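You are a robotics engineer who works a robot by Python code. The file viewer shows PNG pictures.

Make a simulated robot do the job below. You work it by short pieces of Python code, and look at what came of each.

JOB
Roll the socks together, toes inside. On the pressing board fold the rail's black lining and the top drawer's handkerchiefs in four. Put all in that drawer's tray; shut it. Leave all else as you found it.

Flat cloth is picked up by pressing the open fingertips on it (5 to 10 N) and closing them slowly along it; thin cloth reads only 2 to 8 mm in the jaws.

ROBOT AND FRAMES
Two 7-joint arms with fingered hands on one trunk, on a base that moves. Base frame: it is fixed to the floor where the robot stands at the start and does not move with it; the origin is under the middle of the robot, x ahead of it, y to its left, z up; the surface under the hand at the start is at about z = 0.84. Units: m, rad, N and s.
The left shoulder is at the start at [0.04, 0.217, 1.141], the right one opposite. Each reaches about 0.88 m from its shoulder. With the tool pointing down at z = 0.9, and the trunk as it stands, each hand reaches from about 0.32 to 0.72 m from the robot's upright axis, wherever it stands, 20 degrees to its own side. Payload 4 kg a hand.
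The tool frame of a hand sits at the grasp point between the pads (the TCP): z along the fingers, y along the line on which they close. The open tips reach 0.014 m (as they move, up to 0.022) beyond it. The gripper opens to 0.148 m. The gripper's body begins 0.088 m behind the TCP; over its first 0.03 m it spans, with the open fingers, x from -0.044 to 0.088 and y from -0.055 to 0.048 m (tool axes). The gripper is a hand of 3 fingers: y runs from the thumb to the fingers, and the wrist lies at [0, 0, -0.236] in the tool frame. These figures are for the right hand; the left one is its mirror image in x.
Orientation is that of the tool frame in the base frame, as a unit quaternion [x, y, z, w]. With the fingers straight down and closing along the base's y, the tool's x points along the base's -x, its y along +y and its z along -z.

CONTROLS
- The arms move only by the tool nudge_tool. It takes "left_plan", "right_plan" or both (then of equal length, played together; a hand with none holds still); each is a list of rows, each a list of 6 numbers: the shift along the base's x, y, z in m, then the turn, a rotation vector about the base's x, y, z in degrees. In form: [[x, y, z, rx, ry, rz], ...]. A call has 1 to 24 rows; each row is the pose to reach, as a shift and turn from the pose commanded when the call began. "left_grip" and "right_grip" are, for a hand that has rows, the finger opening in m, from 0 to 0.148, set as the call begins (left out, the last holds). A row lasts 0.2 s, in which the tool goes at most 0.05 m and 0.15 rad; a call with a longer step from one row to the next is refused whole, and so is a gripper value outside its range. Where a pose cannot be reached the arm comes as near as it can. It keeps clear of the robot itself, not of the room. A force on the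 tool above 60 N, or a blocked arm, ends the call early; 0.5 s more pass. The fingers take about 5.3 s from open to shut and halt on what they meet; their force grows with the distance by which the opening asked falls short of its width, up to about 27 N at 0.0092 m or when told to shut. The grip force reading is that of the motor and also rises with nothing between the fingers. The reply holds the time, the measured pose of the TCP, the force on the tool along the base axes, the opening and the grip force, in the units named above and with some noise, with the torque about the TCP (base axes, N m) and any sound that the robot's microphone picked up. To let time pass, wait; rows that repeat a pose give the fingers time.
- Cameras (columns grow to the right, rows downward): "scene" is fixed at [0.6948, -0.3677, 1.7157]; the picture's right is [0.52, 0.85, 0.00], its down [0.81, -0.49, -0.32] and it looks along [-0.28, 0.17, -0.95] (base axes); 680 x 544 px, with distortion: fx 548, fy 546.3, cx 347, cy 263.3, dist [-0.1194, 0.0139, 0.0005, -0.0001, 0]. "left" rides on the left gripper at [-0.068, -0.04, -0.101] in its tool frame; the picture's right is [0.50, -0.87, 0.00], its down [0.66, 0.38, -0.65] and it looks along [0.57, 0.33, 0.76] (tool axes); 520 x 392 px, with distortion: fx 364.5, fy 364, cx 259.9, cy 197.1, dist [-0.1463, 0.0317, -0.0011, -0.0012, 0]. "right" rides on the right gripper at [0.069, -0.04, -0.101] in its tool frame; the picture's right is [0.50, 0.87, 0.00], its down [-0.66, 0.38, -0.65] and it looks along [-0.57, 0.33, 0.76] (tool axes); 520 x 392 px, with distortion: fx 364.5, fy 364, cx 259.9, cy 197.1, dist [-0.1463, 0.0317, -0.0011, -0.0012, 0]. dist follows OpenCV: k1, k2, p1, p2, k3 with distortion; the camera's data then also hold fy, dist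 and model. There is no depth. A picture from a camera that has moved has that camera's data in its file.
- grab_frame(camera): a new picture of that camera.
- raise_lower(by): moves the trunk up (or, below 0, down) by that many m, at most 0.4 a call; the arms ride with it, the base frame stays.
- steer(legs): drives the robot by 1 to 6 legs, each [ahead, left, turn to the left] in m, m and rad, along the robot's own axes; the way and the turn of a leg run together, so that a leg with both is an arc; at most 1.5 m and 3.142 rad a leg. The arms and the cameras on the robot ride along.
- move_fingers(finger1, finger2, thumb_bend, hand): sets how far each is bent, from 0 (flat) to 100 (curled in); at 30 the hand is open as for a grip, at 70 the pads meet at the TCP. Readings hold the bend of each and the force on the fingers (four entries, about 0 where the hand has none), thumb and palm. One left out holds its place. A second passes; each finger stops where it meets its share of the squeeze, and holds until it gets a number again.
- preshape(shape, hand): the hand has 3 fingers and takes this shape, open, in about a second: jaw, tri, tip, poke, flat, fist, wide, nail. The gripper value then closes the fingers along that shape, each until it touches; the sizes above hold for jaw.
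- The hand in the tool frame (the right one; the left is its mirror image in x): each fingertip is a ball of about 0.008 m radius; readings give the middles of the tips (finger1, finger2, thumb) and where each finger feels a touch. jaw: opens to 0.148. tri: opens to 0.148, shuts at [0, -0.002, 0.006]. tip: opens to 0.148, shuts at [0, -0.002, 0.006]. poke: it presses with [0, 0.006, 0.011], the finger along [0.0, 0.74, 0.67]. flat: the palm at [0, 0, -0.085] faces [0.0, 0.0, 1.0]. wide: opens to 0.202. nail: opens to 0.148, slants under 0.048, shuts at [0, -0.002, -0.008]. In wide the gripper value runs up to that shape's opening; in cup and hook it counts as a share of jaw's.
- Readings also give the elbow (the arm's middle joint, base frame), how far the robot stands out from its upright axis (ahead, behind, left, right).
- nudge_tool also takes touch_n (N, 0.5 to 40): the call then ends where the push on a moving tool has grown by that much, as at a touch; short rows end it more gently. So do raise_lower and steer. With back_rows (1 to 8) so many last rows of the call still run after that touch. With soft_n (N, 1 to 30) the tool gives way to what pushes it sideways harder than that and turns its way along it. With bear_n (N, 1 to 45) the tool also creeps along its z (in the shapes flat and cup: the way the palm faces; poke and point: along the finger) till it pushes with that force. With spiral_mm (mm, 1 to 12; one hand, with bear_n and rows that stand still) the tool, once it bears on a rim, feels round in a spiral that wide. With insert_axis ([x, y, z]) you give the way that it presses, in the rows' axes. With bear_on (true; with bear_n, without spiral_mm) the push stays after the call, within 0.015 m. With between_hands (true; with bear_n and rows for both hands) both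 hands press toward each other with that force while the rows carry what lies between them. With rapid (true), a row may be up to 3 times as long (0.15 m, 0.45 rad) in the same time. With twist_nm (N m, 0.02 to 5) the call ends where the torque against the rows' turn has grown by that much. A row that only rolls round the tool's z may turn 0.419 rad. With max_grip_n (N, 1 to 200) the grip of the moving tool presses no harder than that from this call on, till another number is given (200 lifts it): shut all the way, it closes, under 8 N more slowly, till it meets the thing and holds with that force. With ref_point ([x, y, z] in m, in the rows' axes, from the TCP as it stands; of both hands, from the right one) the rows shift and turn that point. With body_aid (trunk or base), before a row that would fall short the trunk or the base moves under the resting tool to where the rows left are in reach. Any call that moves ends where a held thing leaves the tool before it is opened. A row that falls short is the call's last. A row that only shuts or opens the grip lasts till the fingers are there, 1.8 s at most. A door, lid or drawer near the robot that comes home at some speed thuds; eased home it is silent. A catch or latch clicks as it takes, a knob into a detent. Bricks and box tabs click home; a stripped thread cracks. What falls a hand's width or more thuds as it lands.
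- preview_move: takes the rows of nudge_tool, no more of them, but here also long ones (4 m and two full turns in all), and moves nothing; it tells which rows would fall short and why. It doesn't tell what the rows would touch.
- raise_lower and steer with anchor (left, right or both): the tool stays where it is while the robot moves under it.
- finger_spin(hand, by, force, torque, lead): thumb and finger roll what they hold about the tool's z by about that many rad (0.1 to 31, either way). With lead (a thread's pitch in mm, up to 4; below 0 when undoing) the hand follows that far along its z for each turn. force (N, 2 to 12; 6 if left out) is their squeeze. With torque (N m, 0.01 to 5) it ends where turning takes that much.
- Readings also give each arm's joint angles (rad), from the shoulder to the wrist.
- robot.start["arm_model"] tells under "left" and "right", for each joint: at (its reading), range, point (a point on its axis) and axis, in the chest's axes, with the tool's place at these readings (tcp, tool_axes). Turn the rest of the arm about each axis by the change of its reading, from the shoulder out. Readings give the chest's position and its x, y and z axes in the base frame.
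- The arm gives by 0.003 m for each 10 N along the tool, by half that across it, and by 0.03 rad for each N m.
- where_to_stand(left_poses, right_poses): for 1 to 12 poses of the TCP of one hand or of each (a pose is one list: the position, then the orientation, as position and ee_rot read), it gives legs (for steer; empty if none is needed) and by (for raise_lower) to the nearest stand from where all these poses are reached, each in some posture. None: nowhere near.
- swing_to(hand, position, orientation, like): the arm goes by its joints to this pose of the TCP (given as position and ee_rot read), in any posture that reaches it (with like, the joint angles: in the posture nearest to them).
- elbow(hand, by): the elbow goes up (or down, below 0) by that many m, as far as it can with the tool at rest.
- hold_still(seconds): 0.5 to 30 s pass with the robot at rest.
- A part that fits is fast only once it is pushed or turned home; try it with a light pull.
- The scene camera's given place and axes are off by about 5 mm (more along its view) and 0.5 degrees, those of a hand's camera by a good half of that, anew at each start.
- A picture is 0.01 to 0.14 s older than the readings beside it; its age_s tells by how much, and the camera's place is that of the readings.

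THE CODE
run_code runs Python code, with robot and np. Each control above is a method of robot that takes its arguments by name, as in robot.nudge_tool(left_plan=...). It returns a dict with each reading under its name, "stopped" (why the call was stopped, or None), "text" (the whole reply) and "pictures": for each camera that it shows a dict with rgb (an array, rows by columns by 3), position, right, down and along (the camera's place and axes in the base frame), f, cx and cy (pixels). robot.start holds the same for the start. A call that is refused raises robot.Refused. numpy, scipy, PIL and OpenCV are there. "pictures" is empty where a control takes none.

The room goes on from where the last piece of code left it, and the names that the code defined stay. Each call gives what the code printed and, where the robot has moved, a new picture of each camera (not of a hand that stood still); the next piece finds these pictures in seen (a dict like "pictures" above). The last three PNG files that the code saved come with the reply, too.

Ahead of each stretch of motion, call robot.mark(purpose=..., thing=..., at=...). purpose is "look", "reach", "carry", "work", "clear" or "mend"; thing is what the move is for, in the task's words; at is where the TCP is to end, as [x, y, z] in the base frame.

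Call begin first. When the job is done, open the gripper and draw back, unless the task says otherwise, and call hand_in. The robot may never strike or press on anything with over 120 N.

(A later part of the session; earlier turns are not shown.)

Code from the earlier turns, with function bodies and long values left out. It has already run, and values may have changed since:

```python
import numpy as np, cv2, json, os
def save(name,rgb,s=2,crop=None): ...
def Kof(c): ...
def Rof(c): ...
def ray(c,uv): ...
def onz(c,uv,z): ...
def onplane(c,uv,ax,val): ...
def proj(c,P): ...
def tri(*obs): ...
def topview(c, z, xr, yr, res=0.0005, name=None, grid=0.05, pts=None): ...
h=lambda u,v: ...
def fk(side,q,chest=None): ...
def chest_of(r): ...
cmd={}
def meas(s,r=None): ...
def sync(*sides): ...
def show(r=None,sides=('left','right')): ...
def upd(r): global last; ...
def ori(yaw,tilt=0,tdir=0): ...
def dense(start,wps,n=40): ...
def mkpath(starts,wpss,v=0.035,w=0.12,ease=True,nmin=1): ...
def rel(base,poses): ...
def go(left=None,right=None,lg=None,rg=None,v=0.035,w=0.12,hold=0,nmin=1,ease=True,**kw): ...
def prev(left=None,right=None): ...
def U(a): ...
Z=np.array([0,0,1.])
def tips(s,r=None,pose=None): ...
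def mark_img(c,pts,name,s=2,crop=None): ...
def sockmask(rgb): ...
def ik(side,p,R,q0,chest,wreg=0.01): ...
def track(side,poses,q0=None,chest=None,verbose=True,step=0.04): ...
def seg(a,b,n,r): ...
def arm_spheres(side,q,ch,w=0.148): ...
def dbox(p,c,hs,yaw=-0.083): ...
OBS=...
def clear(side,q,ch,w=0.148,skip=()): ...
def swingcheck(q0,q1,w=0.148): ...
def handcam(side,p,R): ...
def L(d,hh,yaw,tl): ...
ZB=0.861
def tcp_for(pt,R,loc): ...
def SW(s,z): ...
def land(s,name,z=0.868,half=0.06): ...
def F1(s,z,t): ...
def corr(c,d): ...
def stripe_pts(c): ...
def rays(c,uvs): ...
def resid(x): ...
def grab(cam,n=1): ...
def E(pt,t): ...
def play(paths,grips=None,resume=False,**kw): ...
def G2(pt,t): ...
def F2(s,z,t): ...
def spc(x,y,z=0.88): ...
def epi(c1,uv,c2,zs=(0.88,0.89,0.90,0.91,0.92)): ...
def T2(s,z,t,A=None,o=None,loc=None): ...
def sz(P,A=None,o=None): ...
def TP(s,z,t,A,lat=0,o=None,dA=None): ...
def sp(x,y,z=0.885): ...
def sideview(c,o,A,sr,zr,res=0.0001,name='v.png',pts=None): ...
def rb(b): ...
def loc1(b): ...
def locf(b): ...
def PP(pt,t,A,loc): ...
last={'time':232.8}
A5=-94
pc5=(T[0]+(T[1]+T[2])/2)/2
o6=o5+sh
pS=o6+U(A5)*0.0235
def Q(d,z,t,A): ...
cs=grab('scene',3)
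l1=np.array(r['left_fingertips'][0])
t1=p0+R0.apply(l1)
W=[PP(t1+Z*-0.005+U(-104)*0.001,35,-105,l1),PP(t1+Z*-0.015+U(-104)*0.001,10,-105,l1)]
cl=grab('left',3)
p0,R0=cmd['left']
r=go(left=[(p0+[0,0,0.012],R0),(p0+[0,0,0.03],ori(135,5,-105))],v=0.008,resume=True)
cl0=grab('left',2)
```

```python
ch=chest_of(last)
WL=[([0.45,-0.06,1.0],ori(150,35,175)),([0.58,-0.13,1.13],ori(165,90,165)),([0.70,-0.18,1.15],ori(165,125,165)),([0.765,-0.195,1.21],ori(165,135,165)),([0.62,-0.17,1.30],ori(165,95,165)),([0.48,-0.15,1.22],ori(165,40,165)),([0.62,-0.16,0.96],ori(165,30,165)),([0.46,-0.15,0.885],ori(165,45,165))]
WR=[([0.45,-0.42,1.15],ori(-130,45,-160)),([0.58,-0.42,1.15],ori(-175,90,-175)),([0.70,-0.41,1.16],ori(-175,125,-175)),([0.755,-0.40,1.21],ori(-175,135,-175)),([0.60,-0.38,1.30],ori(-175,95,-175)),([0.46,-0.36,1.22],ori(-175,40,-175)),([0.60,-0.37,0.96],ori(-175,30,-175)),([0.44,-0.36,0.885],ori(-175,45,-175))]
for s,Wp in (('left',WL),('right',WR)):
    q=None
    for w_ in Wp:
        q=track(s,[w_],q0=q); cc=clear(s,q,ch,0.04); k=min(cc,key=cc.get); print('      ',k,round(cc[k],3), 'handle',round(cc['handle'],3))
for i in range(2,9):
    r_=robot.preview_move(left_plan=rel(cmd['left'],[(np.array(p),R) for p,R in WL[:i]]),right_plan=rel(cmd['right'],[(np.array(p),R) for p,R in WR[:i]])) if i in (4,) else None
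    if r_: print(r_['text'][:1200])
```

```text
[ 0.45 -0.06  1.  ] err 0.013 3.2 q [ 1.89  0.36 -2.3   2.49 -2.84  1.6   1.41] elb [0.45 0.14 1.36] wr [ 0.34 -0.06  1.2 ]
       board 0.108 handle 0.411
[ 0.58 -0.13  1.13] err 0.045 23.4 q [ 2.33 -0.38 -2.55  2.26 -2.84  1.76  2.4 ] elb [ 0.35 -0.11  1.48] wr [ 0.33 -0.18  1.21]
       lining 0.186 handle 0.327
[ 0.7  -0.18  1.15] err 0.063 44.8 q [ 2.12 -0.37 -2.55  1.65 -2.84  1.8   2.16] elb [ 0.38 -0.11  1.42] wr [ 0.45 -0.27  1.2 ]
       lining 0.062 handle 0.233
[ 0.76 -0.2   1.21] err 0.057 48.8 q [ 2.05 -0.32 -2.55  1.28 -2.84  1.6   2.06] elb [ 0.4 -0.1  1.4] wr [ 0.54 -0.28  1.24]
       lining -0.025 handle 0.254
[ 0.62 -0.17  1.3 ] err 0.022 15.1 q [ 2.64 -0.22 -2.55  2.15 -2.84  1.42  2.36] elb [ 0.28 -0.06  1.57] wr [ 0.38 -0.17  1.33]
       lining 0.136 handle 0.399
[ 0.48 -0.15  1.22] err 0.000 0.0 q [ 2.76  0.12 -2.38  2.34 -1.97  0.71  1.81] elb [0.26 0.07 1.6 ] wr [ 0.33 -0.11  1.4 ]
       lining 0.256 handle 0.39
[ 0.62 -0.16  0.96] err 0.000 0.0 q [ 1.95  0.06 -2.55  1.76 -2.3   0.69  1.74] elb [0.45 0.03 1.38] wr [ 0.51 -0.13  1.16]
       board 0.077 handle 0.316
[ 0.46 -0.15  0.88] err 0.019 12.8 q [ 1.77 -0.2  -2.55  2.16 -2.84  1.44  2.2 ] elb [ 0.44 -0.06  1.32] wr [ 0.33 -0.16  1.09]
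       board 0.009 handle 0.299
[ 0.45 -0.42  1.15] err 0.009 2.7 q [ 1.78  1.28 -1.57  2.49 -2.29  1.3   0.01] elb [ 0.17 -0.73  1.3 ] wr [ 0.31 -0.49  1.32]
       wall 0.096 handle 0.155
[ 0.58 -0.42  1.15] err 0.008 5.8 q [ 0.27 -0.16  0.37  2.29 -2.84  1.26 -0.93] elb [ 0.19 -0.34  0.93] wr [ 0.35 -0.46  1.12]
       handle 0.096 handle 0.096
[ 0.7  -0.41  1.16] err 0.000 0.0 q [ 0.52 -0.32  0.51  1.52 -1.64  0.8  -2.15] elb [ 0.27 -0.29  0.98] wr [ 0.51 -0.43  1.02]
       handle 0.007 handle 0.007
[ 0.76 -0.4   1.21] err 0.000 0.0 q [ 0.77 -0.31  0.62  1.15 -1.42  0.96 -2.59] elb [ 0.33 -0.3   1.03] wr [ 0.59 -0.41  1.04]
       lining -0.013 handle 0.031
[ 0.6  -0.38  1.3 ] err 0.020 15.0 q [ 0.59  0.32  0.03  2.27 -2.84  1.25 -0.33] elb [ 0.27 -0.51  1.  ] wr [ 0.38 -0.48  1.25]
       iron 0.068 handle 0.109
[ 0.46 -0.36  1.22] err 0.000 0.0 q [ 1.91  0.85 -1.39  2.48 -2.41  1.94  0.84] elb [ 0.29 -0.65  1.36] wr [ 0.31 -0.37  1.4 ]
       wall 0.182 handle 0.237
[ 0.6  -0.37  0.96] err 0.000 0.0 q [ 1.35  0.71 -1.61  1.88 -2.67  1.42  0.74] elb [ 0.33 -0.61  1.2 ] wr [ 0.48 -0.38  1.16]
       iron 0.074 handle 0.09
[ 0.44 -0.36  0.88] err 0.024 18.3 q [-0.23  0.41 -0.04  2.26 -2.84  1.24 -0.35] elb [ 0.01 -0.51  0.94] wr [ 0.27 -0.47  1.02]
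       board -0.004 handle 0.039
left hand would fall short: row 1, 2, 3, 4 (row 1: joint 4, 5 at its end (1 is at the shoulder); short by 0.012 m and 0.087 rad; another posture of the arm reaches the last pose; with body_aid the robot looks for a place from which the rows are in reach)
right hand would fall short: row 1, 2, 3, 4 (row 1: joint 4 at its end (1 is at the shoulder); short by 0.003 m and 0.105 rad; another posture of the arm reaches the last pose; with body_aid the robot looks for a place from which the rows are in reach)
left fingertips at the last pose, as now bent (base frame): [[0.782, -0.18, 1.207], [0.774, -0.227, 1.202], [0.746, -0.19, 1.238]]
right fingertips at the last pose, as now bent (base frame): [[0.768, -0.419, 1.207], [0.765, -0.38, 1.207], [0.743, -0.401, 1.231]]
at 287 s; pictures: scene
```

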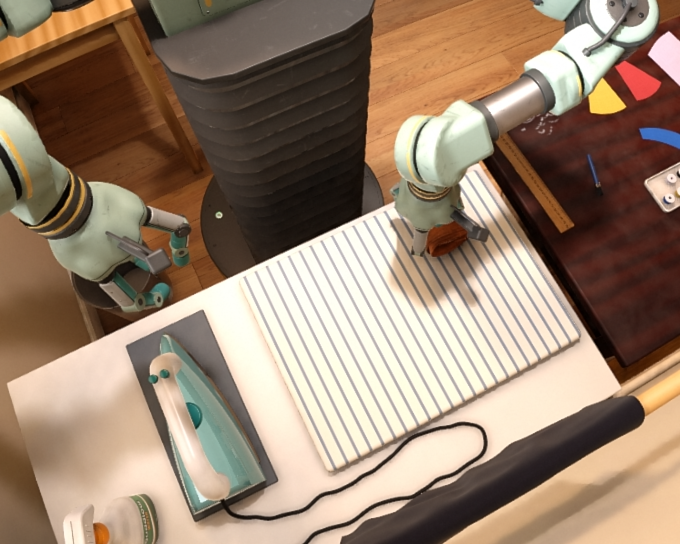

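```python
def tr2(s,Wp,ch=None,w=0.04,q=None,skip=()):
    ch=ch or chest_of(last)
    for w_ in Wp:
        q=track(s,[w_],q0=q,chest=ch); cc=clear(s,q,ch,w,skip); ks=sorted(cc,key=cc.get)[:3]; print('      ',[(k,round(float(cc[k]),3)) for k in ks])
    return q
for yl in (180,60):
    a=25 if True else 0
    WL=[([0.50,-0.03,1.02],ori((135+yl+a)/2,35,115)),([0.68,-0.05,1.20],ori(yl+a,80,90+a)),([0.765,-0.195,1.215],ori(yl+a,80,90+a)),([0.62,-0.16,1.30],ori(yl+a,60,90+a)),([0.46,-0.12,1.22],ori(yl,30,90)),([0.62,-0.12,0.97],ori(yl,20,90)),([0.46,-0.11,0.885],ori(yl,20,90))]
    WR=[([0.50,-0.48,1.2],ori((-90-yl-a)/2,45,-115)),([0.67,-0.53,1.24],ori(-yl-a-5,70,-90-a-5)),([0.755,-0.40,1.215],ori(-yl-a-5,70,-90-a-5)),([0.60,-0.37,1.30],ori(-yl-a,60,-90-a)),([0.44,-0.33,1.22],ori(-yl,30,-90)),([0.60,-0.33,0.97],ori(-yl,20,-90)),([0.44,-0.32,0.885],ori(-yl,20,-90))]
    print('yaw',yl); tr2('left',WL); print(); tr2('right',WR)
```

```text
yaw 180
[ 0.5  -0.03  1.02] err 0.000 0.0 q [ 1.09  1.03 -1.17  2.21 -2.17  1.28  0.68] elb [0.32 0.34 1.18] wr [0.44 0.09 1.21]
       [('board', 0.128), ('top', 0.147), ('rail', 0.289)]
[ 0.68 -0.05  1.2 ] err 0.000 0.0 q [ 0.98  0.8  -0.69  1.6  -1.45  0.91  0.62] elb [0.35 0.29 1.14] wr [0.58 0.16 1.24]
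       [('lining', 0.134), ('rail', 0.147), ('board', 0.268)]
[ 0.76 -0.2   1.22] err 0.000 0.0 q [ 1.21  0.4  -0.83  1.18 -1.58  0.86  0.62] elb [0.44 0.15 1.17] wr [0.67 0.02 1.26]
       [('lining', -0.022), ('rail', 0.065), ('board', 0.237)]
[ 0.62 -0.16  1.3 ] err 0.000 0.0 q [ 1.54  0.67 -1.02  1.76 -1.89  1.24  1.29] elb [0.42 0.24 1.28] wr [0.53 0.03 1.42]
       [('lining', 0.114), ('rail', 0.117), ('board', 0.365)]
[ 0.46 -0.12  1.22] err 0.000 0.0 q [ 1.71  0.72 -1.21  2.03 -1.72  1.68  0.97] elb [0.41 0.25 1.32] wr [ 0.46 -0.    1.42]
       [('rail', 0.244), ('lining', 0.258), ('board', 0.332)]
[ 0.62 -0.12  0.97] err 0.000 0.0 q [ 1.39  0.49 -1.52  1.39 -1.94  1.45  0.52] elb [0.44 0.17 1.21] wr [ 0.62 -0.04  1.19]
       [('board', 0.085), ('top', 0.104), ('lining', 0.115)]
[ 0.46 -0.11  0.88] err 0.000 0.0 q [ 1.15  0.68 -1.57  2.   -2.3   1.33  1.03] elb [0.39 0.24 1.15] wr [ 0.46 -0.03  1.11]
       [('board', 0.0), ('top', 0.019), ('lining', 0.268)]

[ 0.5  -0.48  1.2 ] err 0.000 0.0 q [ 1.84  1.26 -1.6   1.78 -1.32  1.37 -0.56] elb [ 0.17 -0.72  1.31] wr [ 0.43 -0.63  1.37]
       [('wall', 0.099), ('bottle', 0.163), ('handle', 0.175)]
[ 0.67 -0.53  1.24] err 0.000 0.0 q [ 1.65  0.91 -1.54  0.89 -0.85  1.44 -0.16] elb [ 0.29 -0.66  1.29] wr [ 0.56 -0.72  1.32]
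       [('rail', 0.083), ('bottle', 0.095), ('lining', 0.112)]
[ 0.76 -0.4   1.22] err 0.000 0.0 q [ 1.6   0.6  -1.52  0.76 -0.82  1.22 -0.04] elb [ 0.37 -0.58  1.28] wr [ 0.64 -0.59  1.3 ]
       [('lining', -0.02), ('rail', 0.02), ('bottle', 0.125)]
[ 0.6  -0.37  1.3 ] err 0.000 0.0 q [ 1.94  0.93 -1.67  1.54 -1.    1.09  0.52] elb [ 0.27 -0.67  1.35] wr [ 0.51 -0.56  1.42]
       [('lining', 0.105), ('rail', 0.111), ('wall', 0.161)]
[ 0.44 -0.33  1.22] err 0.000 0.0 q [ 2.15  0.89 -1.84  1.97 -1.26  1.41  0.5 ] elb [ 0.26 -0.66  1.4 ] wr [ 0.44 -0.45  1.42]
       [('wall', 0.171), ('lining', 0.227), ('rail', 0.227)]
[ 0.6  -0.33  0.97] err 0.000 0.0 q [ 1.65  0.51 -2.    1.34 -1.41  1.18  0.24] elb [ 0.38 -0.56  1.28] wr [ 0.6  -0.41  1.19]
       [('lining', 0.063), ('handle', 0.085), ('board', 0.085)]
[ 0.44 -0.32  0.88] err 0.000 0.0 q [ 1.55  0.71 -2.12  1.97 -1.89  0.86  0.92] elb [ 0.34 -0.62  1.25] wr [ 0.44 -0.4   1.11]
       [('board', 0.0), ('top', 0.019), ('iron', 0.043)]
yaw 60
[ 0.5  -0.03  1.02] err 0.000 0.0 q [ 1.31  1.06 -1.45  2.21 -2.11  1.12 -0.28] elb [0.32 0.34 1.22] wr [0.44 0.09 1.21]
       [('board', 0.135), ('top', 0.154), ('lining', 0.278)]
[ 0.68 -0.05  1.2 ] err 0.000 0.0 q [ 1.1   0.88 -0.91  1.6  -1.24  0.76 -1.52] elb [0.35 0.3  1.17] wr [0.58 0.16 1.24]
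       [('rail', 0.106), ('lining', 0.134), ('board', 0.291)]
[ 0.76 -0.2   1.22] err 0.000 0.0 q [ 1.29  0.45 -1.03  1.18 -1.35  0.73 -1.5 ] elb [0.44 0.17 1.19] wr [0.67 0.02 1.26]
       [('lining', -0.022), ('rail', 0.025), ('board', 0.264)]
[ 0.62 -0.16  1.3 ] err 0.000 0.0 q [ 1.7   0.72 -1.28  1.76 -1.7   1.02 -0.75] elb [0.41 0.25 1.32] wr [0.53 0.03 1.42]
       [('lining', 0.114), ('rail', 0.117), ('board', 0.402)]
[ 0.46 -0.12  1.22] err 0.000 0.0 q [ 1.87  0.75 -1.44  2.03 -1.57  1.48 -1.11] elb [0.39 0.26 1.36] wr [ 0.46 -0.    1.42]
       [('rail', 0.244), ('lining', 0.251), ('board', 0.332)]
[ 0.62 -0.12  0.97] err 0.000 0.0 q [ 1.5   0.49 -1.71  1.39 -1.75  1.3  -1.53] elb [0.45 0.17 1.24] wr [ 0.62 -0.04  1.19]
       [('board', 0.085), ('top', 0.104), ('lining', 0.115)]
[ 0.46 -0.11  0.88] err 0.000 0.0 q [ 1.31  0.66 -1.79  2.   -2.2   1.14 -0.94] elb [0.41 0.23 1.18] wr [ 0.46 -0.03  1.11]
       [('board', 0.0), ('top', 0.019), ('lining', 0.268)]

[ 0.5  -0.48  1.2 ] err 0.000 0.0 q [ 1.83  1.26 -1.59  1.78 -1.33  1.38 -1.61] elb [ 0.17 -0.72  1.31] wr [ 0.43 -0.63  1.37]
       [('wall', 0.099), ('bottle', 0.176), ('handle', 0.177)]
[ 0.67 -0.53  1.24] err 0.000 0.0 q [ 1.6   0.91 -1.42  0.89 -0.95  1.46 -2.22] elb [ 0.29 -0.66  1.28] wr [ 0.56 -0.72  1.32]
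       [('rail', 0.048), ('lining', 0.112), ('wall', 0.127)]
[ 0.76 -0.4   1.22] err 0.000 0.0 q [ 1.56  0.6  -1.41  0.76 -0.93  1.25 -2.11] elb [ 0.37 -0.58  1.27] wr [ 0.64 -0.59  1.3 ]
       [('lining', -0.02), ('rail', 0.006), ('bottle', 0.125)]
[ 0.6  -0.37  1.3 ] err 0.000 0.0 q [ 1.85  0.94 -1.53  1.54 -1.1   1.14 -1.53] elb [ 0.27 -0.67  1.34] wr [ 0.51 -0.55  1.42]
       [('lining', 0.105), ('rail', 0.111), ('wall', 0.161)]
[ 0.44 -0.33  1.22] err 0.000 0.0 q [ 2.05  0.9  -1.7   1.97 -1.34  1.49 -1.57] elb [ 0.26 -0.66  1.38] wr [ 0.44 -0.45  1.42]
       [('wall', 0.169), ('lining', 0.227), ('rail', 0.227)]
[ 0.6  -0.33  0.97] err 0.000 0.0 q [ 1.6   0.53 -1.89  1.34 -1.52  1.25 -1.85] elb [ 0.38 -0.56  1.27] wr [ 0.6  -0.41  1.19]
       [('lining', 0.063), ('board', 0.085), ('top', 0.104)]
[ 0.44 -0.32  0.88] err 0.000 0.0 q [ 1.46  0.75 -1.99  1.97 -1.96  0.97 -1.22] elb [ 0.33 -0.63  1.23] wr [ 0.44 -0.4   1.11]
       [('board', 0.0), ('top', 0.019), ('handle', 0.073)]
at 287 s; pictures: none, as the robot has not moved
```

```python
robot.mark(purpose="reach",thing="black lining",at=[0.66,-0.04,1.21])
r=go(left=[(np.array([0.475,-0.06,0.97]),ori(150,8,140)),(np.array([0.56,-0.02,1.12]),ori(190,55,120))],lg=0.04,resume=True,max_grip_n=14)
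c1=grab('left',2); cs=grab('scene',3)
save('s.png',cs['rgb'],9,(400,180,510,280))
r=go(left=[(np.array([0.665,-0.04,1.21]),ori(205,80,115))])
show(sides=('left',))
c2=grab('left',3)
save('l1.png',c1['rgb'],2); save('l2.png',c2['rgb'],2.5)
```

```text
t 292.4 stopped None
left p [ 0.6651 -0.0401  1.2101] z [ 0.42 -0.89 -0.18] y [-0.9  -0.43 -0.  ] F [3.2, 1.1, 0.2] w 0.0396 gf 0.1 ff [0.1, 0.0, 0.0, 0.1, 0.1, 0.0] 
    q [0.953, 0.852, -0.641, 1.686, -1.478, 0.915, 0.681] elb [0.34, 0.3, 1.143]
at 292 s; pictures: scene, left, s.png, l1.png, l2.png
```

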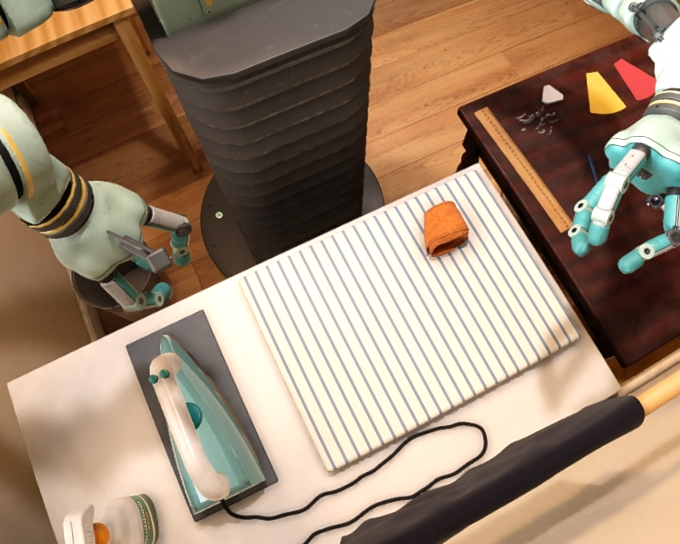

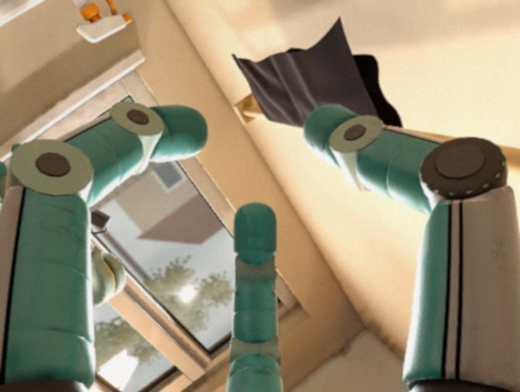

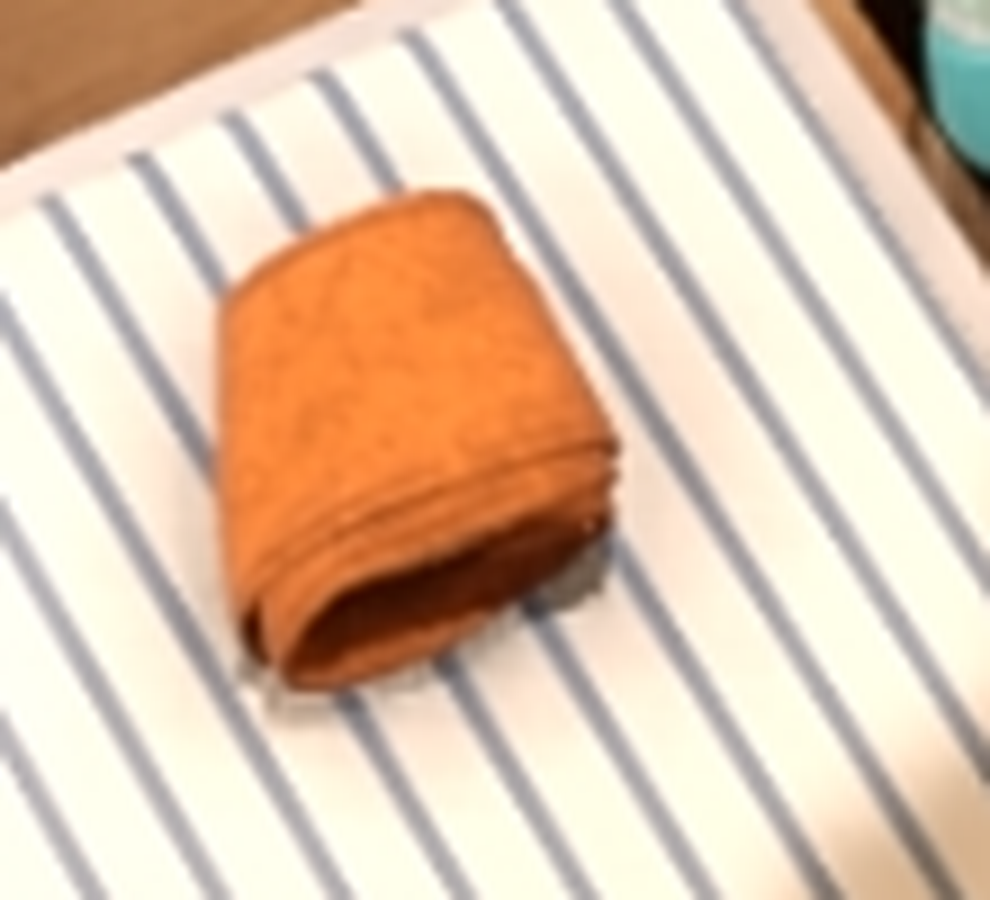

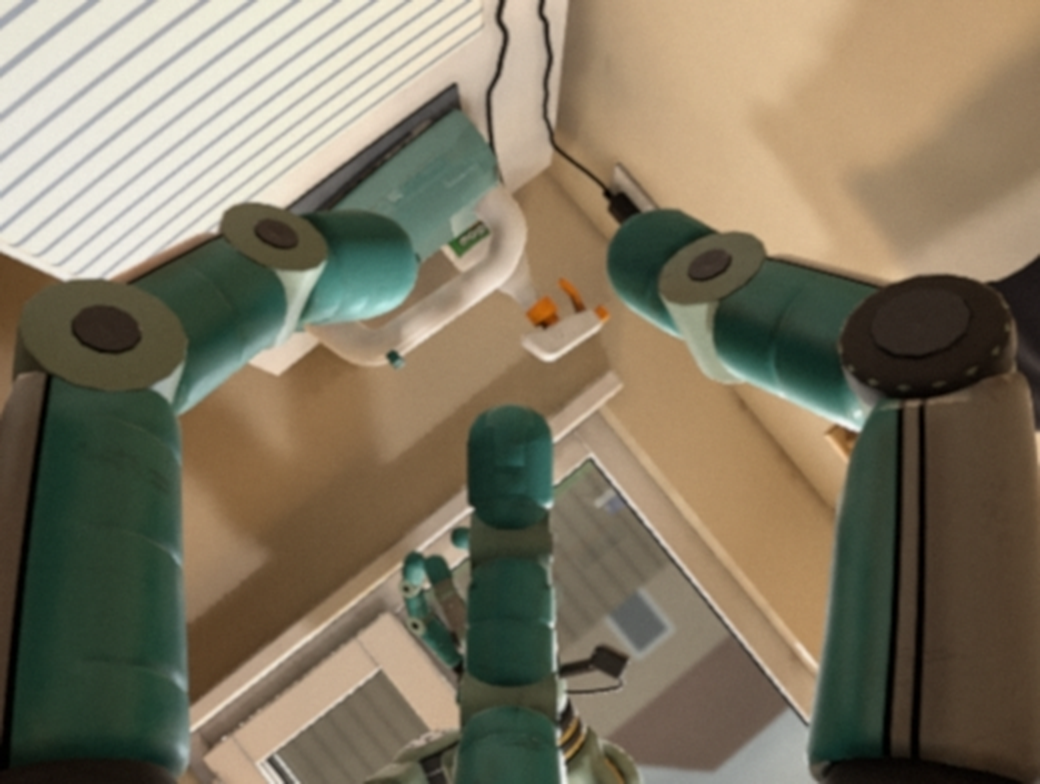

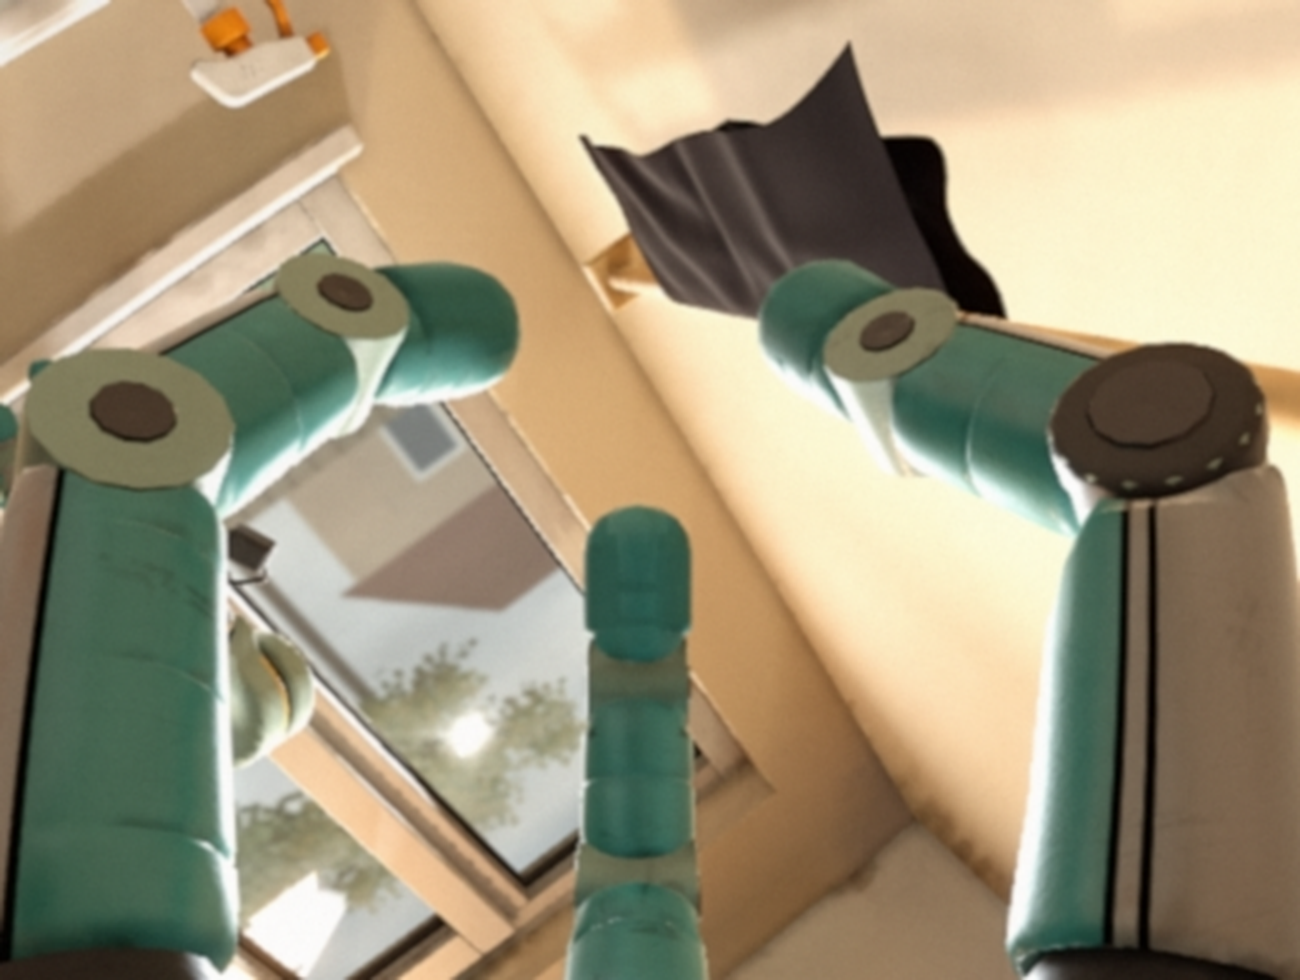

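```python
WR=[(np.array([0.50,-0.49,1.19]),ori(-150,42,-120)),(np.array([0.64,-0.53,1.22]),ori(-208,76,-118))]
q=tr2('right',WR)
robot.mark(purpose="reach",thing="black lining",at=[0.64,-0.53,1.22])
r=go(right=WR,rg=0.04,w=0.14,max_grip_n=14)
show(sides=('right',))
c3=grab('right',3); cs=grab('scene',3); c2b=grab('left',3)
save('r.png',c3['rgb'],2.5); save('s.png',(255*(cs['rgb']/255.)**0.6).astype(np.uint8),4,(330,370,680,544))
```

```text
[ 0.5  -0.49  1.19] err 0.000 0.0 q [ 1.85  1.27 -1.62  1.82 -1.41  1.36 -0.48] elb [ 0.17 -0.72  1.31] wr [ 0.42 -0.63  1.37]
       [('wall', 0.098), ('bottle', 0.155), ('handle', 0.165)]
[ 0.64 -0.53  1.22] err 0.000 0.0 q [ 1.54  1.01 -1.49  1.03 -0.71  1.38 -0.24] elb [ 0.26 -0.68  1.27] wr [ 0.53 -0.73  1.28]
       [('bottle', 0.062), ('wall', 0.115), ('rail', 0.123)]
t 297.2 stopped None
right p [ 0.6397 -0.53    1.2206] z [ 0.46  0.85 -0.24] y [-0.88  0.47  0.  ] F [-2.0, 0.1, 3.6] w 0.04 gf 0.3 ff [0.1, 0.1, 0.1, 0.0, 0.0, 0.0] 
    q [1.552, 1.033, -1.491, 1.079, -0.717, 1.354, -0.211] elb [0.25, -0.69, 1.269]
at 297 s; pictures: scene, right, r.png, s.png
```

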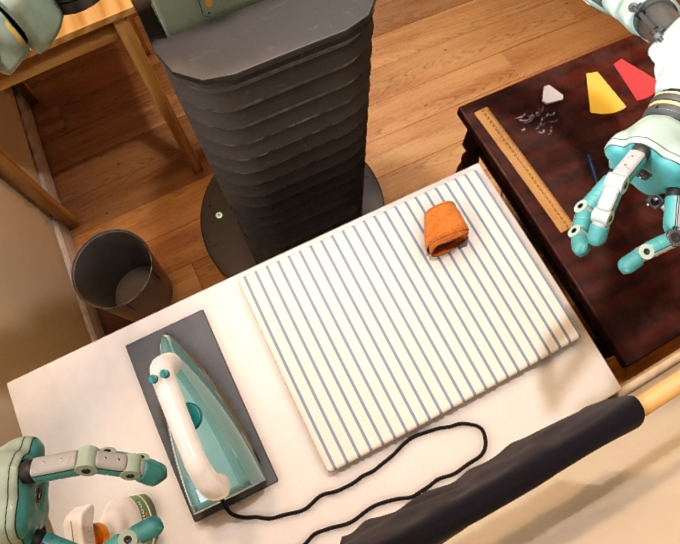

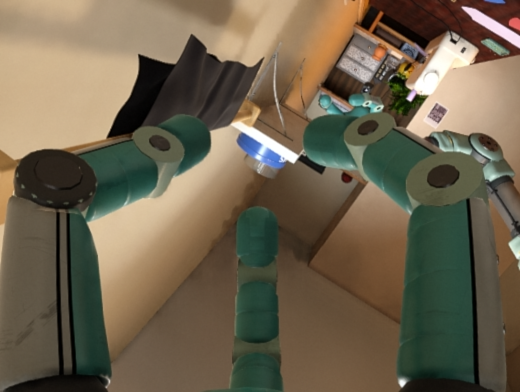

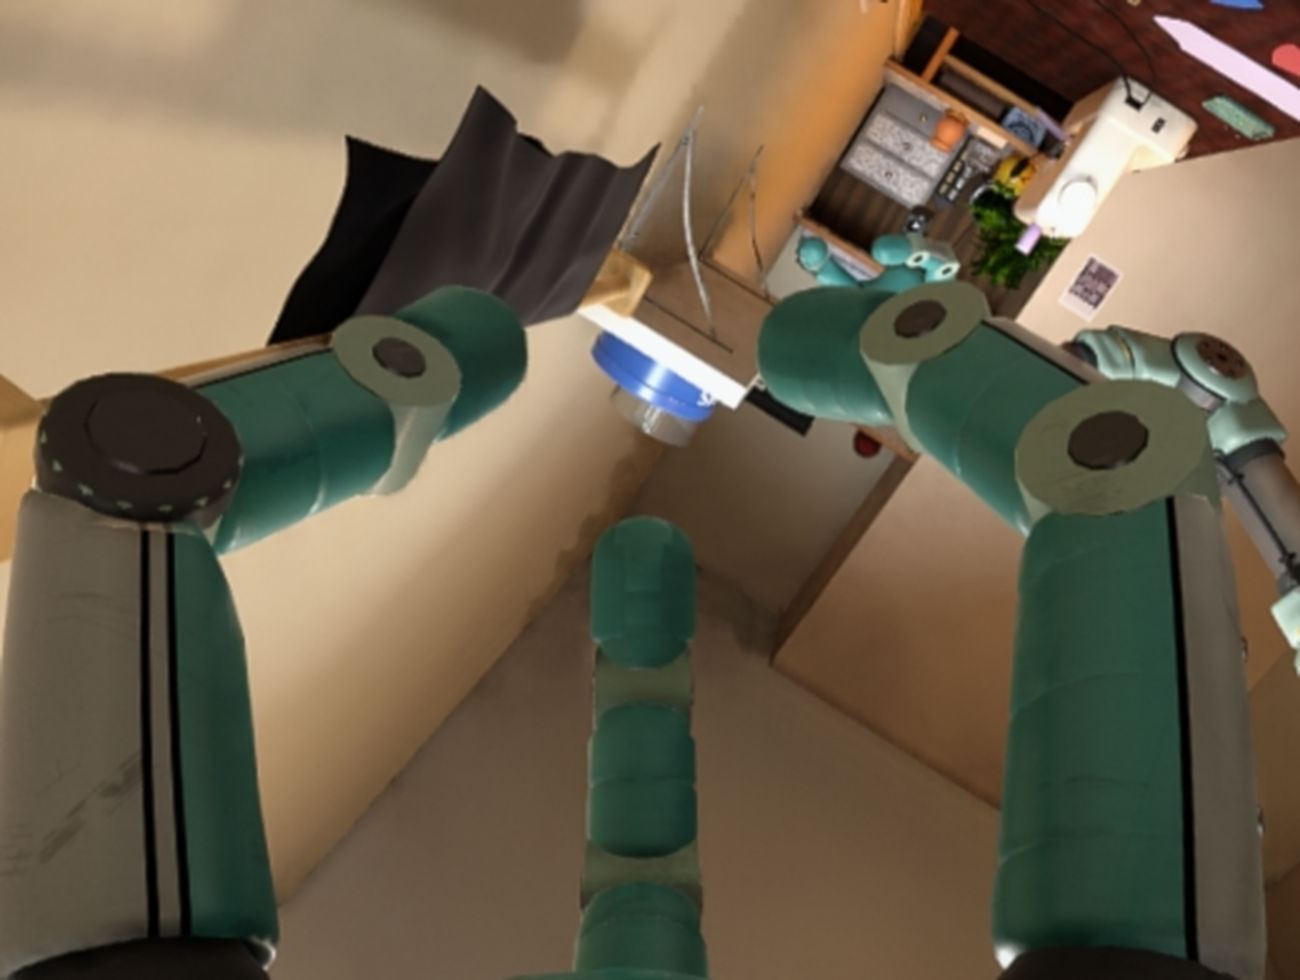

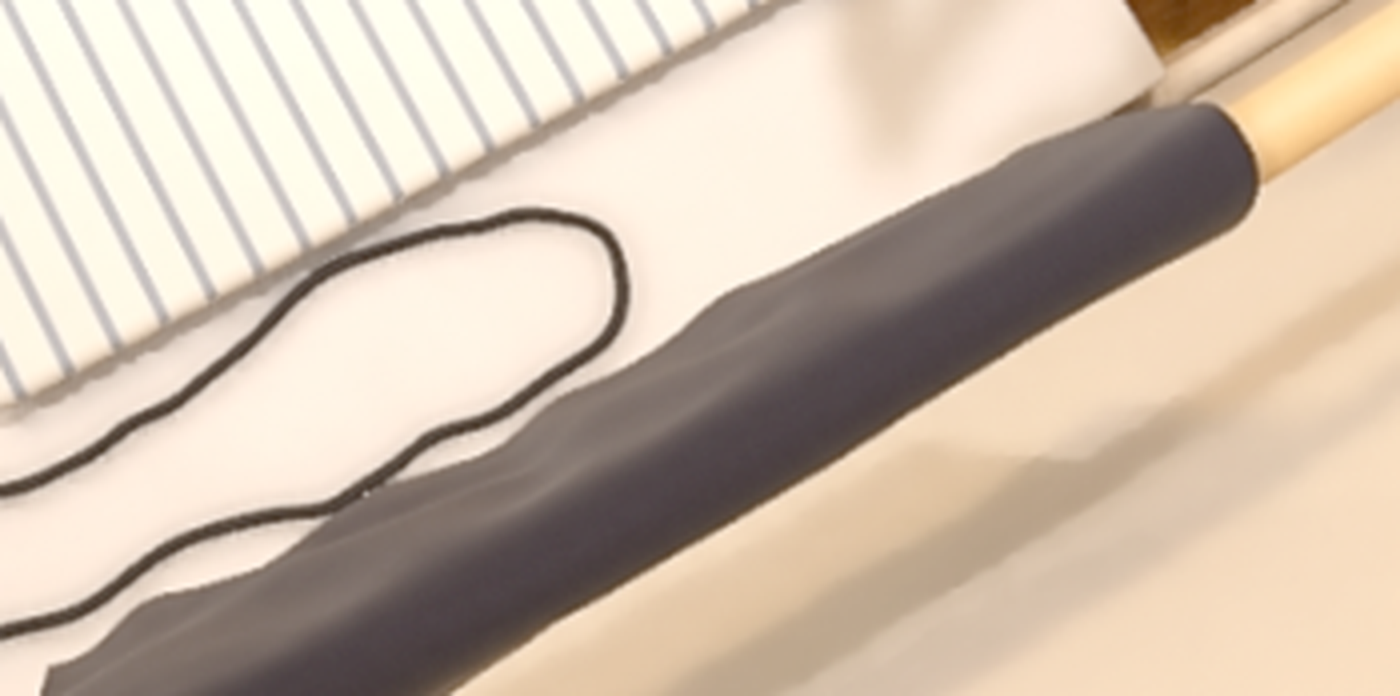

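```python
k=2.5
def hh(u,v,k=2.5): return ((u+.5)/k-.5,(v+.5)/k-.5)
FL=tri((c2,hh(850,42)),(c3,hh(660,143))); print('front left',FL)
FRc=tri((c2,hh(581,135)),(c3,hh(479,85)),(cs,(330+48/4,370+667/4))); print('front right',FRc)
print(tri((c2,hh(581,135)),(c3,hh(479,85))))
# back corners and rail: look along rays
for name,c,uv in (('BL',c2,hh(935,140)),('BR',c3,hh(346,136))):
    o,d=ray(c,uv)
    print(name,[ (o+d*(x-o[0])/d[0]).round(3) for x in (0.77,0.78,0.79,0.80,0.81)])
# rail centre line: planes from scene and left cameras
def plane(c,uv1,uv2):
    o,d1=ray(c,uv1); _,d2=ray(c,uv2); n=np.cross(d1,d2); n/=np.linalg.norm(n); return o,n
o1,n1=plane(cs,(330+1250/4,370+145/4),(330+1395/4,370+45/4))
o2_,n2=plane(c2,hh(625,285),hh(1290,397))
d=np.cross(n1,n2); d/=np.linalg.norm(d); print('dir',d)
for y in (-0.1,-0.2,-0.3,-0.45):
    A=np.array([n1,n2,[0,1,0]]); b=np.array([n1@o1,n2@o2_,y]); print(np.linalg.solve(A,b))
save('a.png',(255*(c2['rgb']/255.)**0.6).astype(np.uint8),6,(220,0,420,150)); save('b.png',(255*(c3['rgb']/255.)**0.6).astype(np.uint8),6,(90,15,290,165))
```

```text
front left (array([ 0.7833, -0.1567,  1.1959]), [0.0004, 0.0004])
front right (array([ 0.7585, -0.4055,  1.1978]), [0.0011, 0.0002, 0.001])
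(array([ 0.7593, -0.4038,  1.1979]), [0.0001, 0.0001])
BL [array([ 0.77 , -0.114,  1.219]), array([ 0.78 , -0.131,  1.224]), array([ 0.79 , -0.148,  1.229]), array([ 0.8  , -0.165,  1.234]), array([ 0.81 , -0.182,  1.239])]
BR [array([ 0.77 , -0.438,  1.224]), array([ 0.78 , -0.424,  1.227]), array([ 0.79, -0.41,  1.23]), array([ 0.8  , -0.395,  1.234]), array([ 0.81 , -0.381,  1.237])]
dir [-0.0553 -0.9976  0.0412]
[ 0.7925 -0.1     1.2964]
[ 0.787  -0.2     1.3005]
[ 0.7814 -0.3     1.3046]
[ 0.7731 -0.45    1.3108]
at 297 s; pictures: a.png, b.png
```

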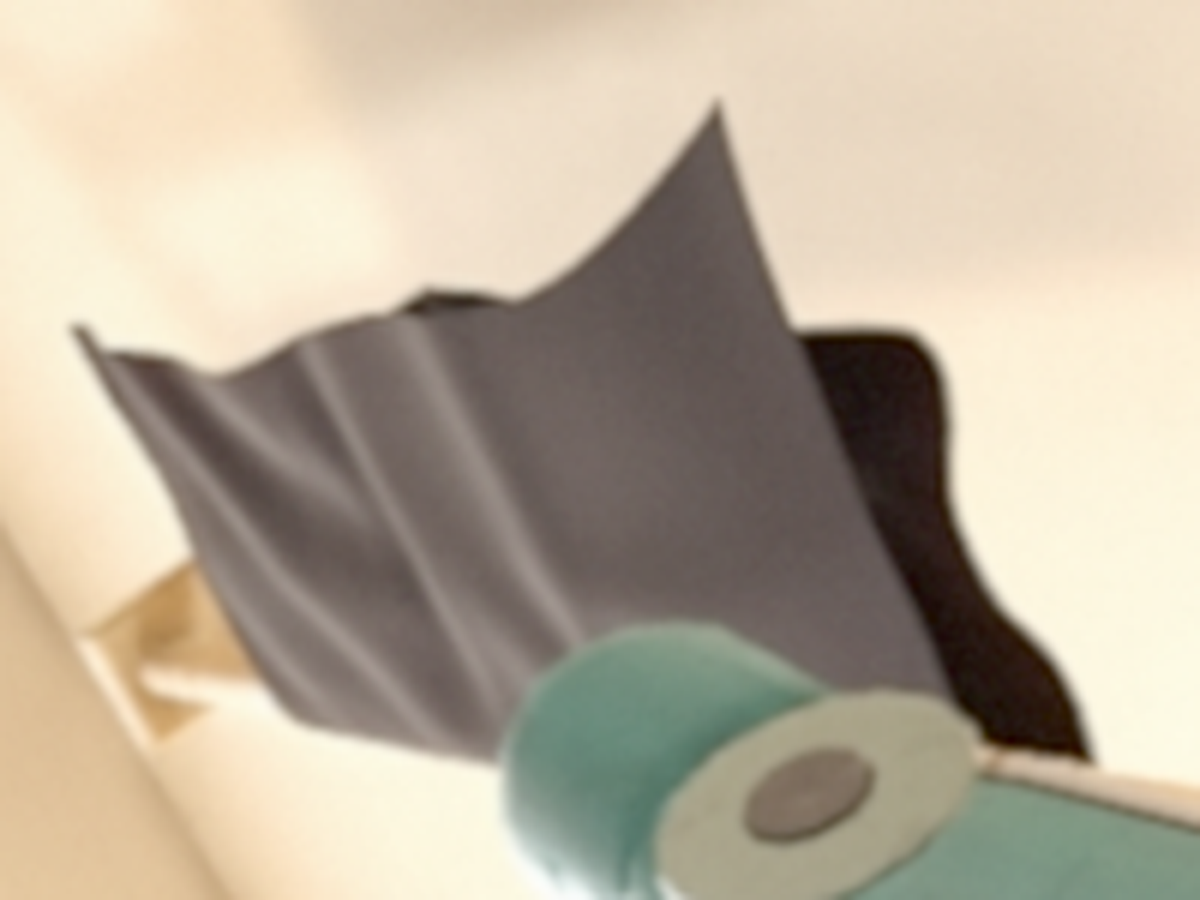

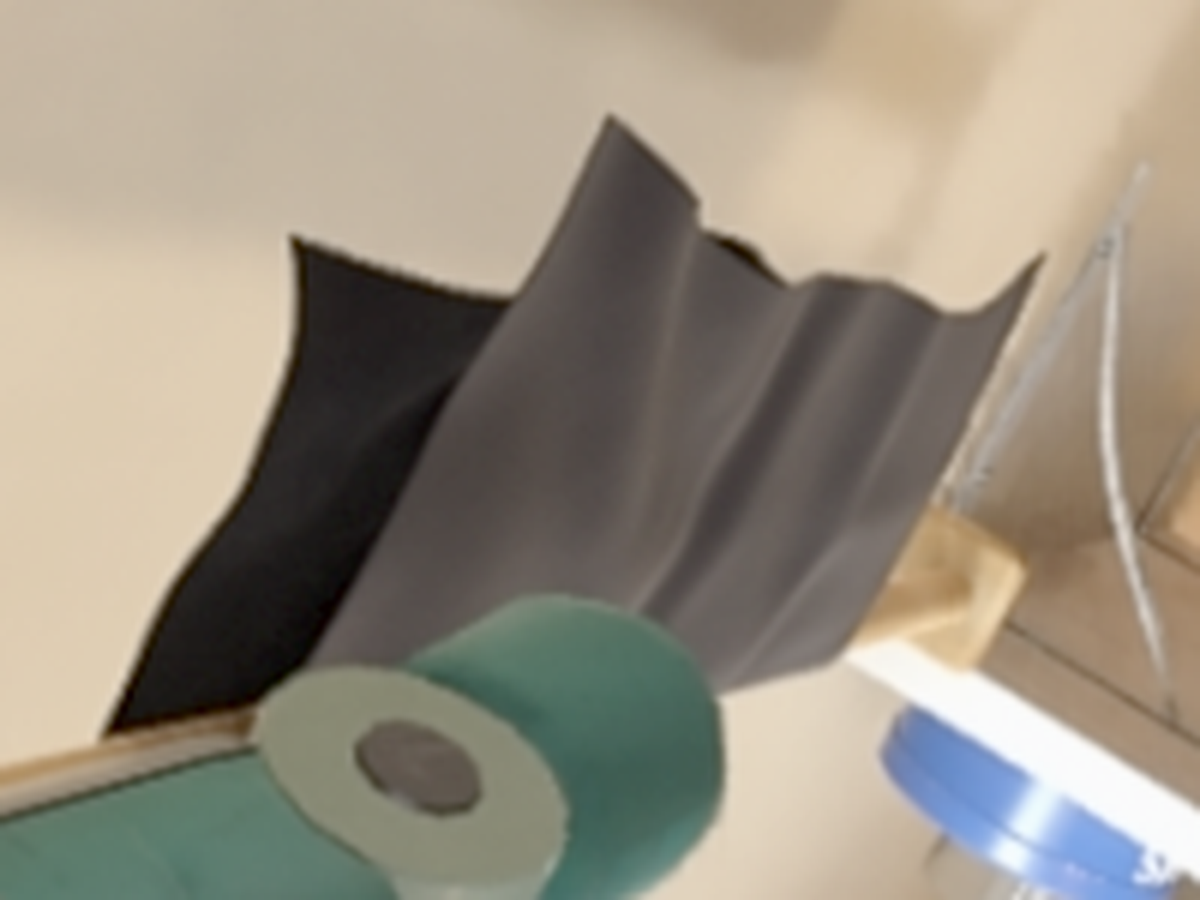

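```python
for uv in [(48,667),(90,652),(140,603),(200,585),(270,565),(370,490),(720,297),(900,208),(970,180),(1025,146),(1075,128)]:
    print(uv,onz(cs,(330+uv[0]/4,370+uv[1]/4),1.198).round(3))
print((proj(cs,[FL[0]])[0]-[330,370])*4)
OBS['rail']=([0.783,-0.25,1.312],[0.022,0.5,0.018]); OBS['lining']=([0.78,-0.28,1.26],[0.022,0.125,0.065]); OBS['back']=([1.35,0,1.3],[0.5,2,1.3]); OBS['socks']=([0.48,-0.057,0.88],[0.04,0.04,0.02])
LP=np.array([0,0,0.006])
def PT(pt,R): return (tcp_for(pt,R,LP),R)
gL=np.array([0.775,-0.174,1.215]); gR=np.array([0.752,-0.386,1.216])
ax=np.array([np.cos(np.radians(-4.5)),np.sin(np.radians(-4.5)),0]); ay=np.array([-ax[1],ax[0],0])
def two(c,half,RL,RR): 
    c=np.array(c,float); return PT(c+ay*half,RL),PT(c-ay*half,RR)
path=[(PT(gL+[0,0.05,0],ori(198,86,108)),PT(gR+[-0.004,-0.05,0],ori(-208,86,-118))),
      (PT(gL,ori(198,86,108)),PT(gR,ori(-208,86,-118))),
      two([0.69,-0.275,1.25],0.105,ori(240,75,112),ori(-250,75,-122)),
      two([0.60,-0.265,1.33],0.105,ori(265,55,112),ori(-275,55,-122)),
      two([0.50,-0.25,1.33],0.105,ori(265,40,105),ori(-275,40,-115)),
      two([0.43,-0.24,1.11],0.105,ori(265,30,100),ori(-275,30,-110)),
      two([0.565,-0.25,0.975],0.105,ori(265,25,100),ori(-275,25,-110)),
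      two([0.46,-0.243,0.885],0.105,ori(265,25,95),ori(-275,25,-105))]
tr2('left',[p[0] for p in path],skip=('lining',)); print(); tr2('right',[p[1] for p in path],skip=('lining',))
```

```text
(48, 667) [ 0.757 -0.406  1.198]
(90, 652) [ 0.76  -0.396  1.198]
(140, 603) [ 0.756 -0.382  1.198]
(200, 585) [ 0.76  -0.369  1.198]
(270, 565) [ 0.765 -0.353  1.198]
(370, 490) [ 0.763 -0.326  1.198]
(720, 297) [ 0.77  -0.235  1.198]
(900, 208) [ 0.777 -0.188  1.198]
(970, 180) [ 0.781 -0.169  1.198]
(1025, 146) [ 0.782 -0.153  1.198]
(1075, 128) [ 0.786 -0.14   1.198]
[1013.8866  158.591 ]
[ 0.77 -0.12  1.22] err 0.000 0.0 q [ 1.2   0.43 -0.68  0.92 -1.36  1.19  0.08] elb [0.43 0.16 1.17] wr [0.7  0.11 1.23]
       [('back', 0.022), ('rail', 0.024), ('board', 0.239)]
[ 0.77 -0.17  1.22] err 0.000 0.0 q [ 1.2   0.35 -0.7   0.94 -1.39  1.1   0.15] elb [0.44 0.14 1.16] wr [0.7  0.06 1.23]
       [('back', 0.018), ('rail', 0.021), ('socks', 0.225)]
[ 0.7  -0.16  1.25] err 0.000 0.0 q [ 1.24  0.57 -0.84  1.51 -1.71  0.99  1.55] elb [0.42 0.21 1.19] wr [0.61 0.05 1.31]
       [('rail', 0.056), ('back', 0.109), ('board', 0.272)]
[ 0.61 -0.16  1.33] err 0.000 0.0 q [ 1.63  0.62 -0.98  1.68 -1.87  1.45  2.26] elb [0.43 0.22 1.3 ] wr [0.53 0.02 1.47]
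       [('rail', 0.132), ('back', 0.195), ('board', 0.387)]
[ 0.51 -0.14  1.33] err 0.000 0.0 q [ 1.8   0.63 -1.04  1.83 -1.79  1.74  2.38] elb [0.41 0.23 1.36] wr [0.47 0.   1.52]
       [('rail', 0.225), ('back', 0.285), ('socks', 0.405)]
[ 0.44 -0.13  1.12] err 0.000 0.0 q [ 1.44  0.72 -1.22  2.29 -2.06  1.59  2.66] elb [0.41 0.25 1.24] wr [ 0.42 -0.02  1.32]
       [('socks', 0.188), ('board', 0.225), ('top', 0.244)]
[ 0.57 -0.14  0.98] err 0.000 0.0 q [ 1.29  0.57 -1.39  1.7  -2.11  1.42  2.25] elb [0.43 0.2  1.19] wr [ 0.56 -0.04  1.19]
       [('socks', 0.08), ('board', 0.093), ('top', 0.112)]
[ 0.47 -0.14  0.89] err 0.000 0.0 q [ 1.06  0.65 -1.46  1.99 -2.35  1.32  2.51] elb [0.39 0.23 1.12] wr [ 0.46 -0.04  1.1 ]
       [('socks', -0.01), ('board', 0.002), ('top', 0.021)]

[ 0.75 -0.44  1.22] err 0.000 0.0 q [ 1.46  0.61 -1.4   0.57 -0.62  1.43 -0.4 ] elb [ 0.36 -0.58  1.24] wr [ 0.63 -0.65  1.23]
       [('back', 0.023), ('rail', 0.026), ('bottle', 0.053)]
[ 0.75 -0.39  1.22] err 0.000 0.0 q [ 1.44  0.62 -1.38  0.78 -0.57  1.19 -0.28] elb [ 0.36 -0.59  1.24] wr [ 0.64 -0.6   1.23]
       [('back', 0.024), ('rail', 0.026), ('bottle', 0.063)]
[ 0.68 -0.38  1.25] err 0.000 0.0 q [ 1.75  0.89 -1.74  1.39 -0.51  0.76  0.81] elb [ 0.29 -0.66  1.31] wr [ 0.56 -0.58  1.31]
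       [('rail', 0.055), ('back', 0.108), ('bottle', 0.146)]
[ 0.59 -0.37  1.33] err 0.000 0.0 q [ 2.4   0.85 -2.22  1.6  -0.7   0.92  1.66] elb [ 0.23 -0.65  1.45] wr [ 0.49 -0.54  1.47]
       [('rail', 0.131), ('wall', 0.179), ('back', 0.194)]
[ 0.49 -0.36  1.33] err 0.000 0.0 q [ 2.66  0.81 -2.35  1.79 -0.81  1.14  1.83] elb [ 0.18 -0.64  1.5 ] wr [ 0.43 -0.5   1.52]
       [('wall', 0.187), ('rail', 0.224), ('back', 0.284)]
[ 0.42 -0.35  1.12] err 0.000 0.0 q [ 2.44  0.85 -2.55  2.29 -1.25  0.64  2.36] elb [ 0.23 -0.65  1.45] wr [ 0.38 -0.46  1.32]
       [('handle', 0.16), ('wall', 0.175), ('iron', 0.192)]
[ 0.56 -0.36  0.98] err 0.000 0.0 q [ 1.92  0.62 -2.41  1.72 -1.16  0.64  2.06] elb [ 0.34 -0.6   1.35] wr [ 0.52 -0.45  1.19]
       [('handle', 0.079), ('iron', 0.083), ('board', 0.093)]
[ 0.45 -0.35  0.89] err 0.000 0.0 q [ 1.79  0.68 -2.53  2.   -1.81  0.38  2.74] elb [ 0.34 -0.61  1.31] wr [ 0.43 -0.45  1.1 ]
       [('board', 0.002), ('top', 0.021), ('handle', 0.047)]
at 297 s; pictures: none, as the robot has not moved
```

```python
gL=np.array([0.774,-0.174,1.215]); gR=np.array([0.751,-0.386,1.216])
RL=ori(198,86,108); RR=ori(-208,86,-118)
pl=PT(gL+[0.001,0.048,0],RL); pr=PT(gR+[-0.001,-0.048,0],RR)
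r_=prev(left=[pl,PT(gL,RL)],right=[pr,PT(gR,RR)])
robot.mark(purpose="reach",thing="black lining",at=gL.tolist())
r=go(left=[pl],right=[pr],v=0.03)
show()
cl=grab('left',3); cr=grab('right',3)
mark_img(cl,[FL[0],gL+[0.006,0,0]],'l.png',2); mark_img(cr,[FRc[0],gR+[0.006,0,0]],'r.png',2)
```

```text
every row is in reach
left fingertips at the last pose, as now bent (base frame): [[0.761, -0.176, 1.191], [0.762, -0.18, 1.239], [0.801, -0.165, 1.215]]
right fingertips at the last pose, as now bent (base frame): [[0.738, -0.381, 1.193], [0.739, -0.378, 1.241], [0.775, -0.399, 1.217]]
t 299.8 stopped None
left p [ 0.7746 -0.1192  1.2153] z [ 0.31 -0.95 -0.07] y [-0.95 -0.31  0.  ] F [3.1, 0.7, 0.3] w 0.0396 gf 0.0 ff [0.0, 0.1, 0.1, 0.0, 0.0, 0.0] 
    q [1.192, 0.442, -0.686, 0.96, -1.344, 1.171, 0.105] elb [0.431, 0.169, 1.167]
right p [ 0.7476 -0.4392  1.2166] z [ 0.47  0.88 -0.07] y [-0.88  0.47  0.  ] F [-1.7, -0.3, 3.8] w 0.04 gf 0.0 ff [0.0, 0.0, 0.1, 0.0, 0.0, 0.1] 
    q [1.459, 0.635, -1.379, 0.641, -0.621, 1.381, -0.365] elb [0.356, -0.593, 1.241]
at 300 s; pictures: scene, right, left, l.png, r.png
```

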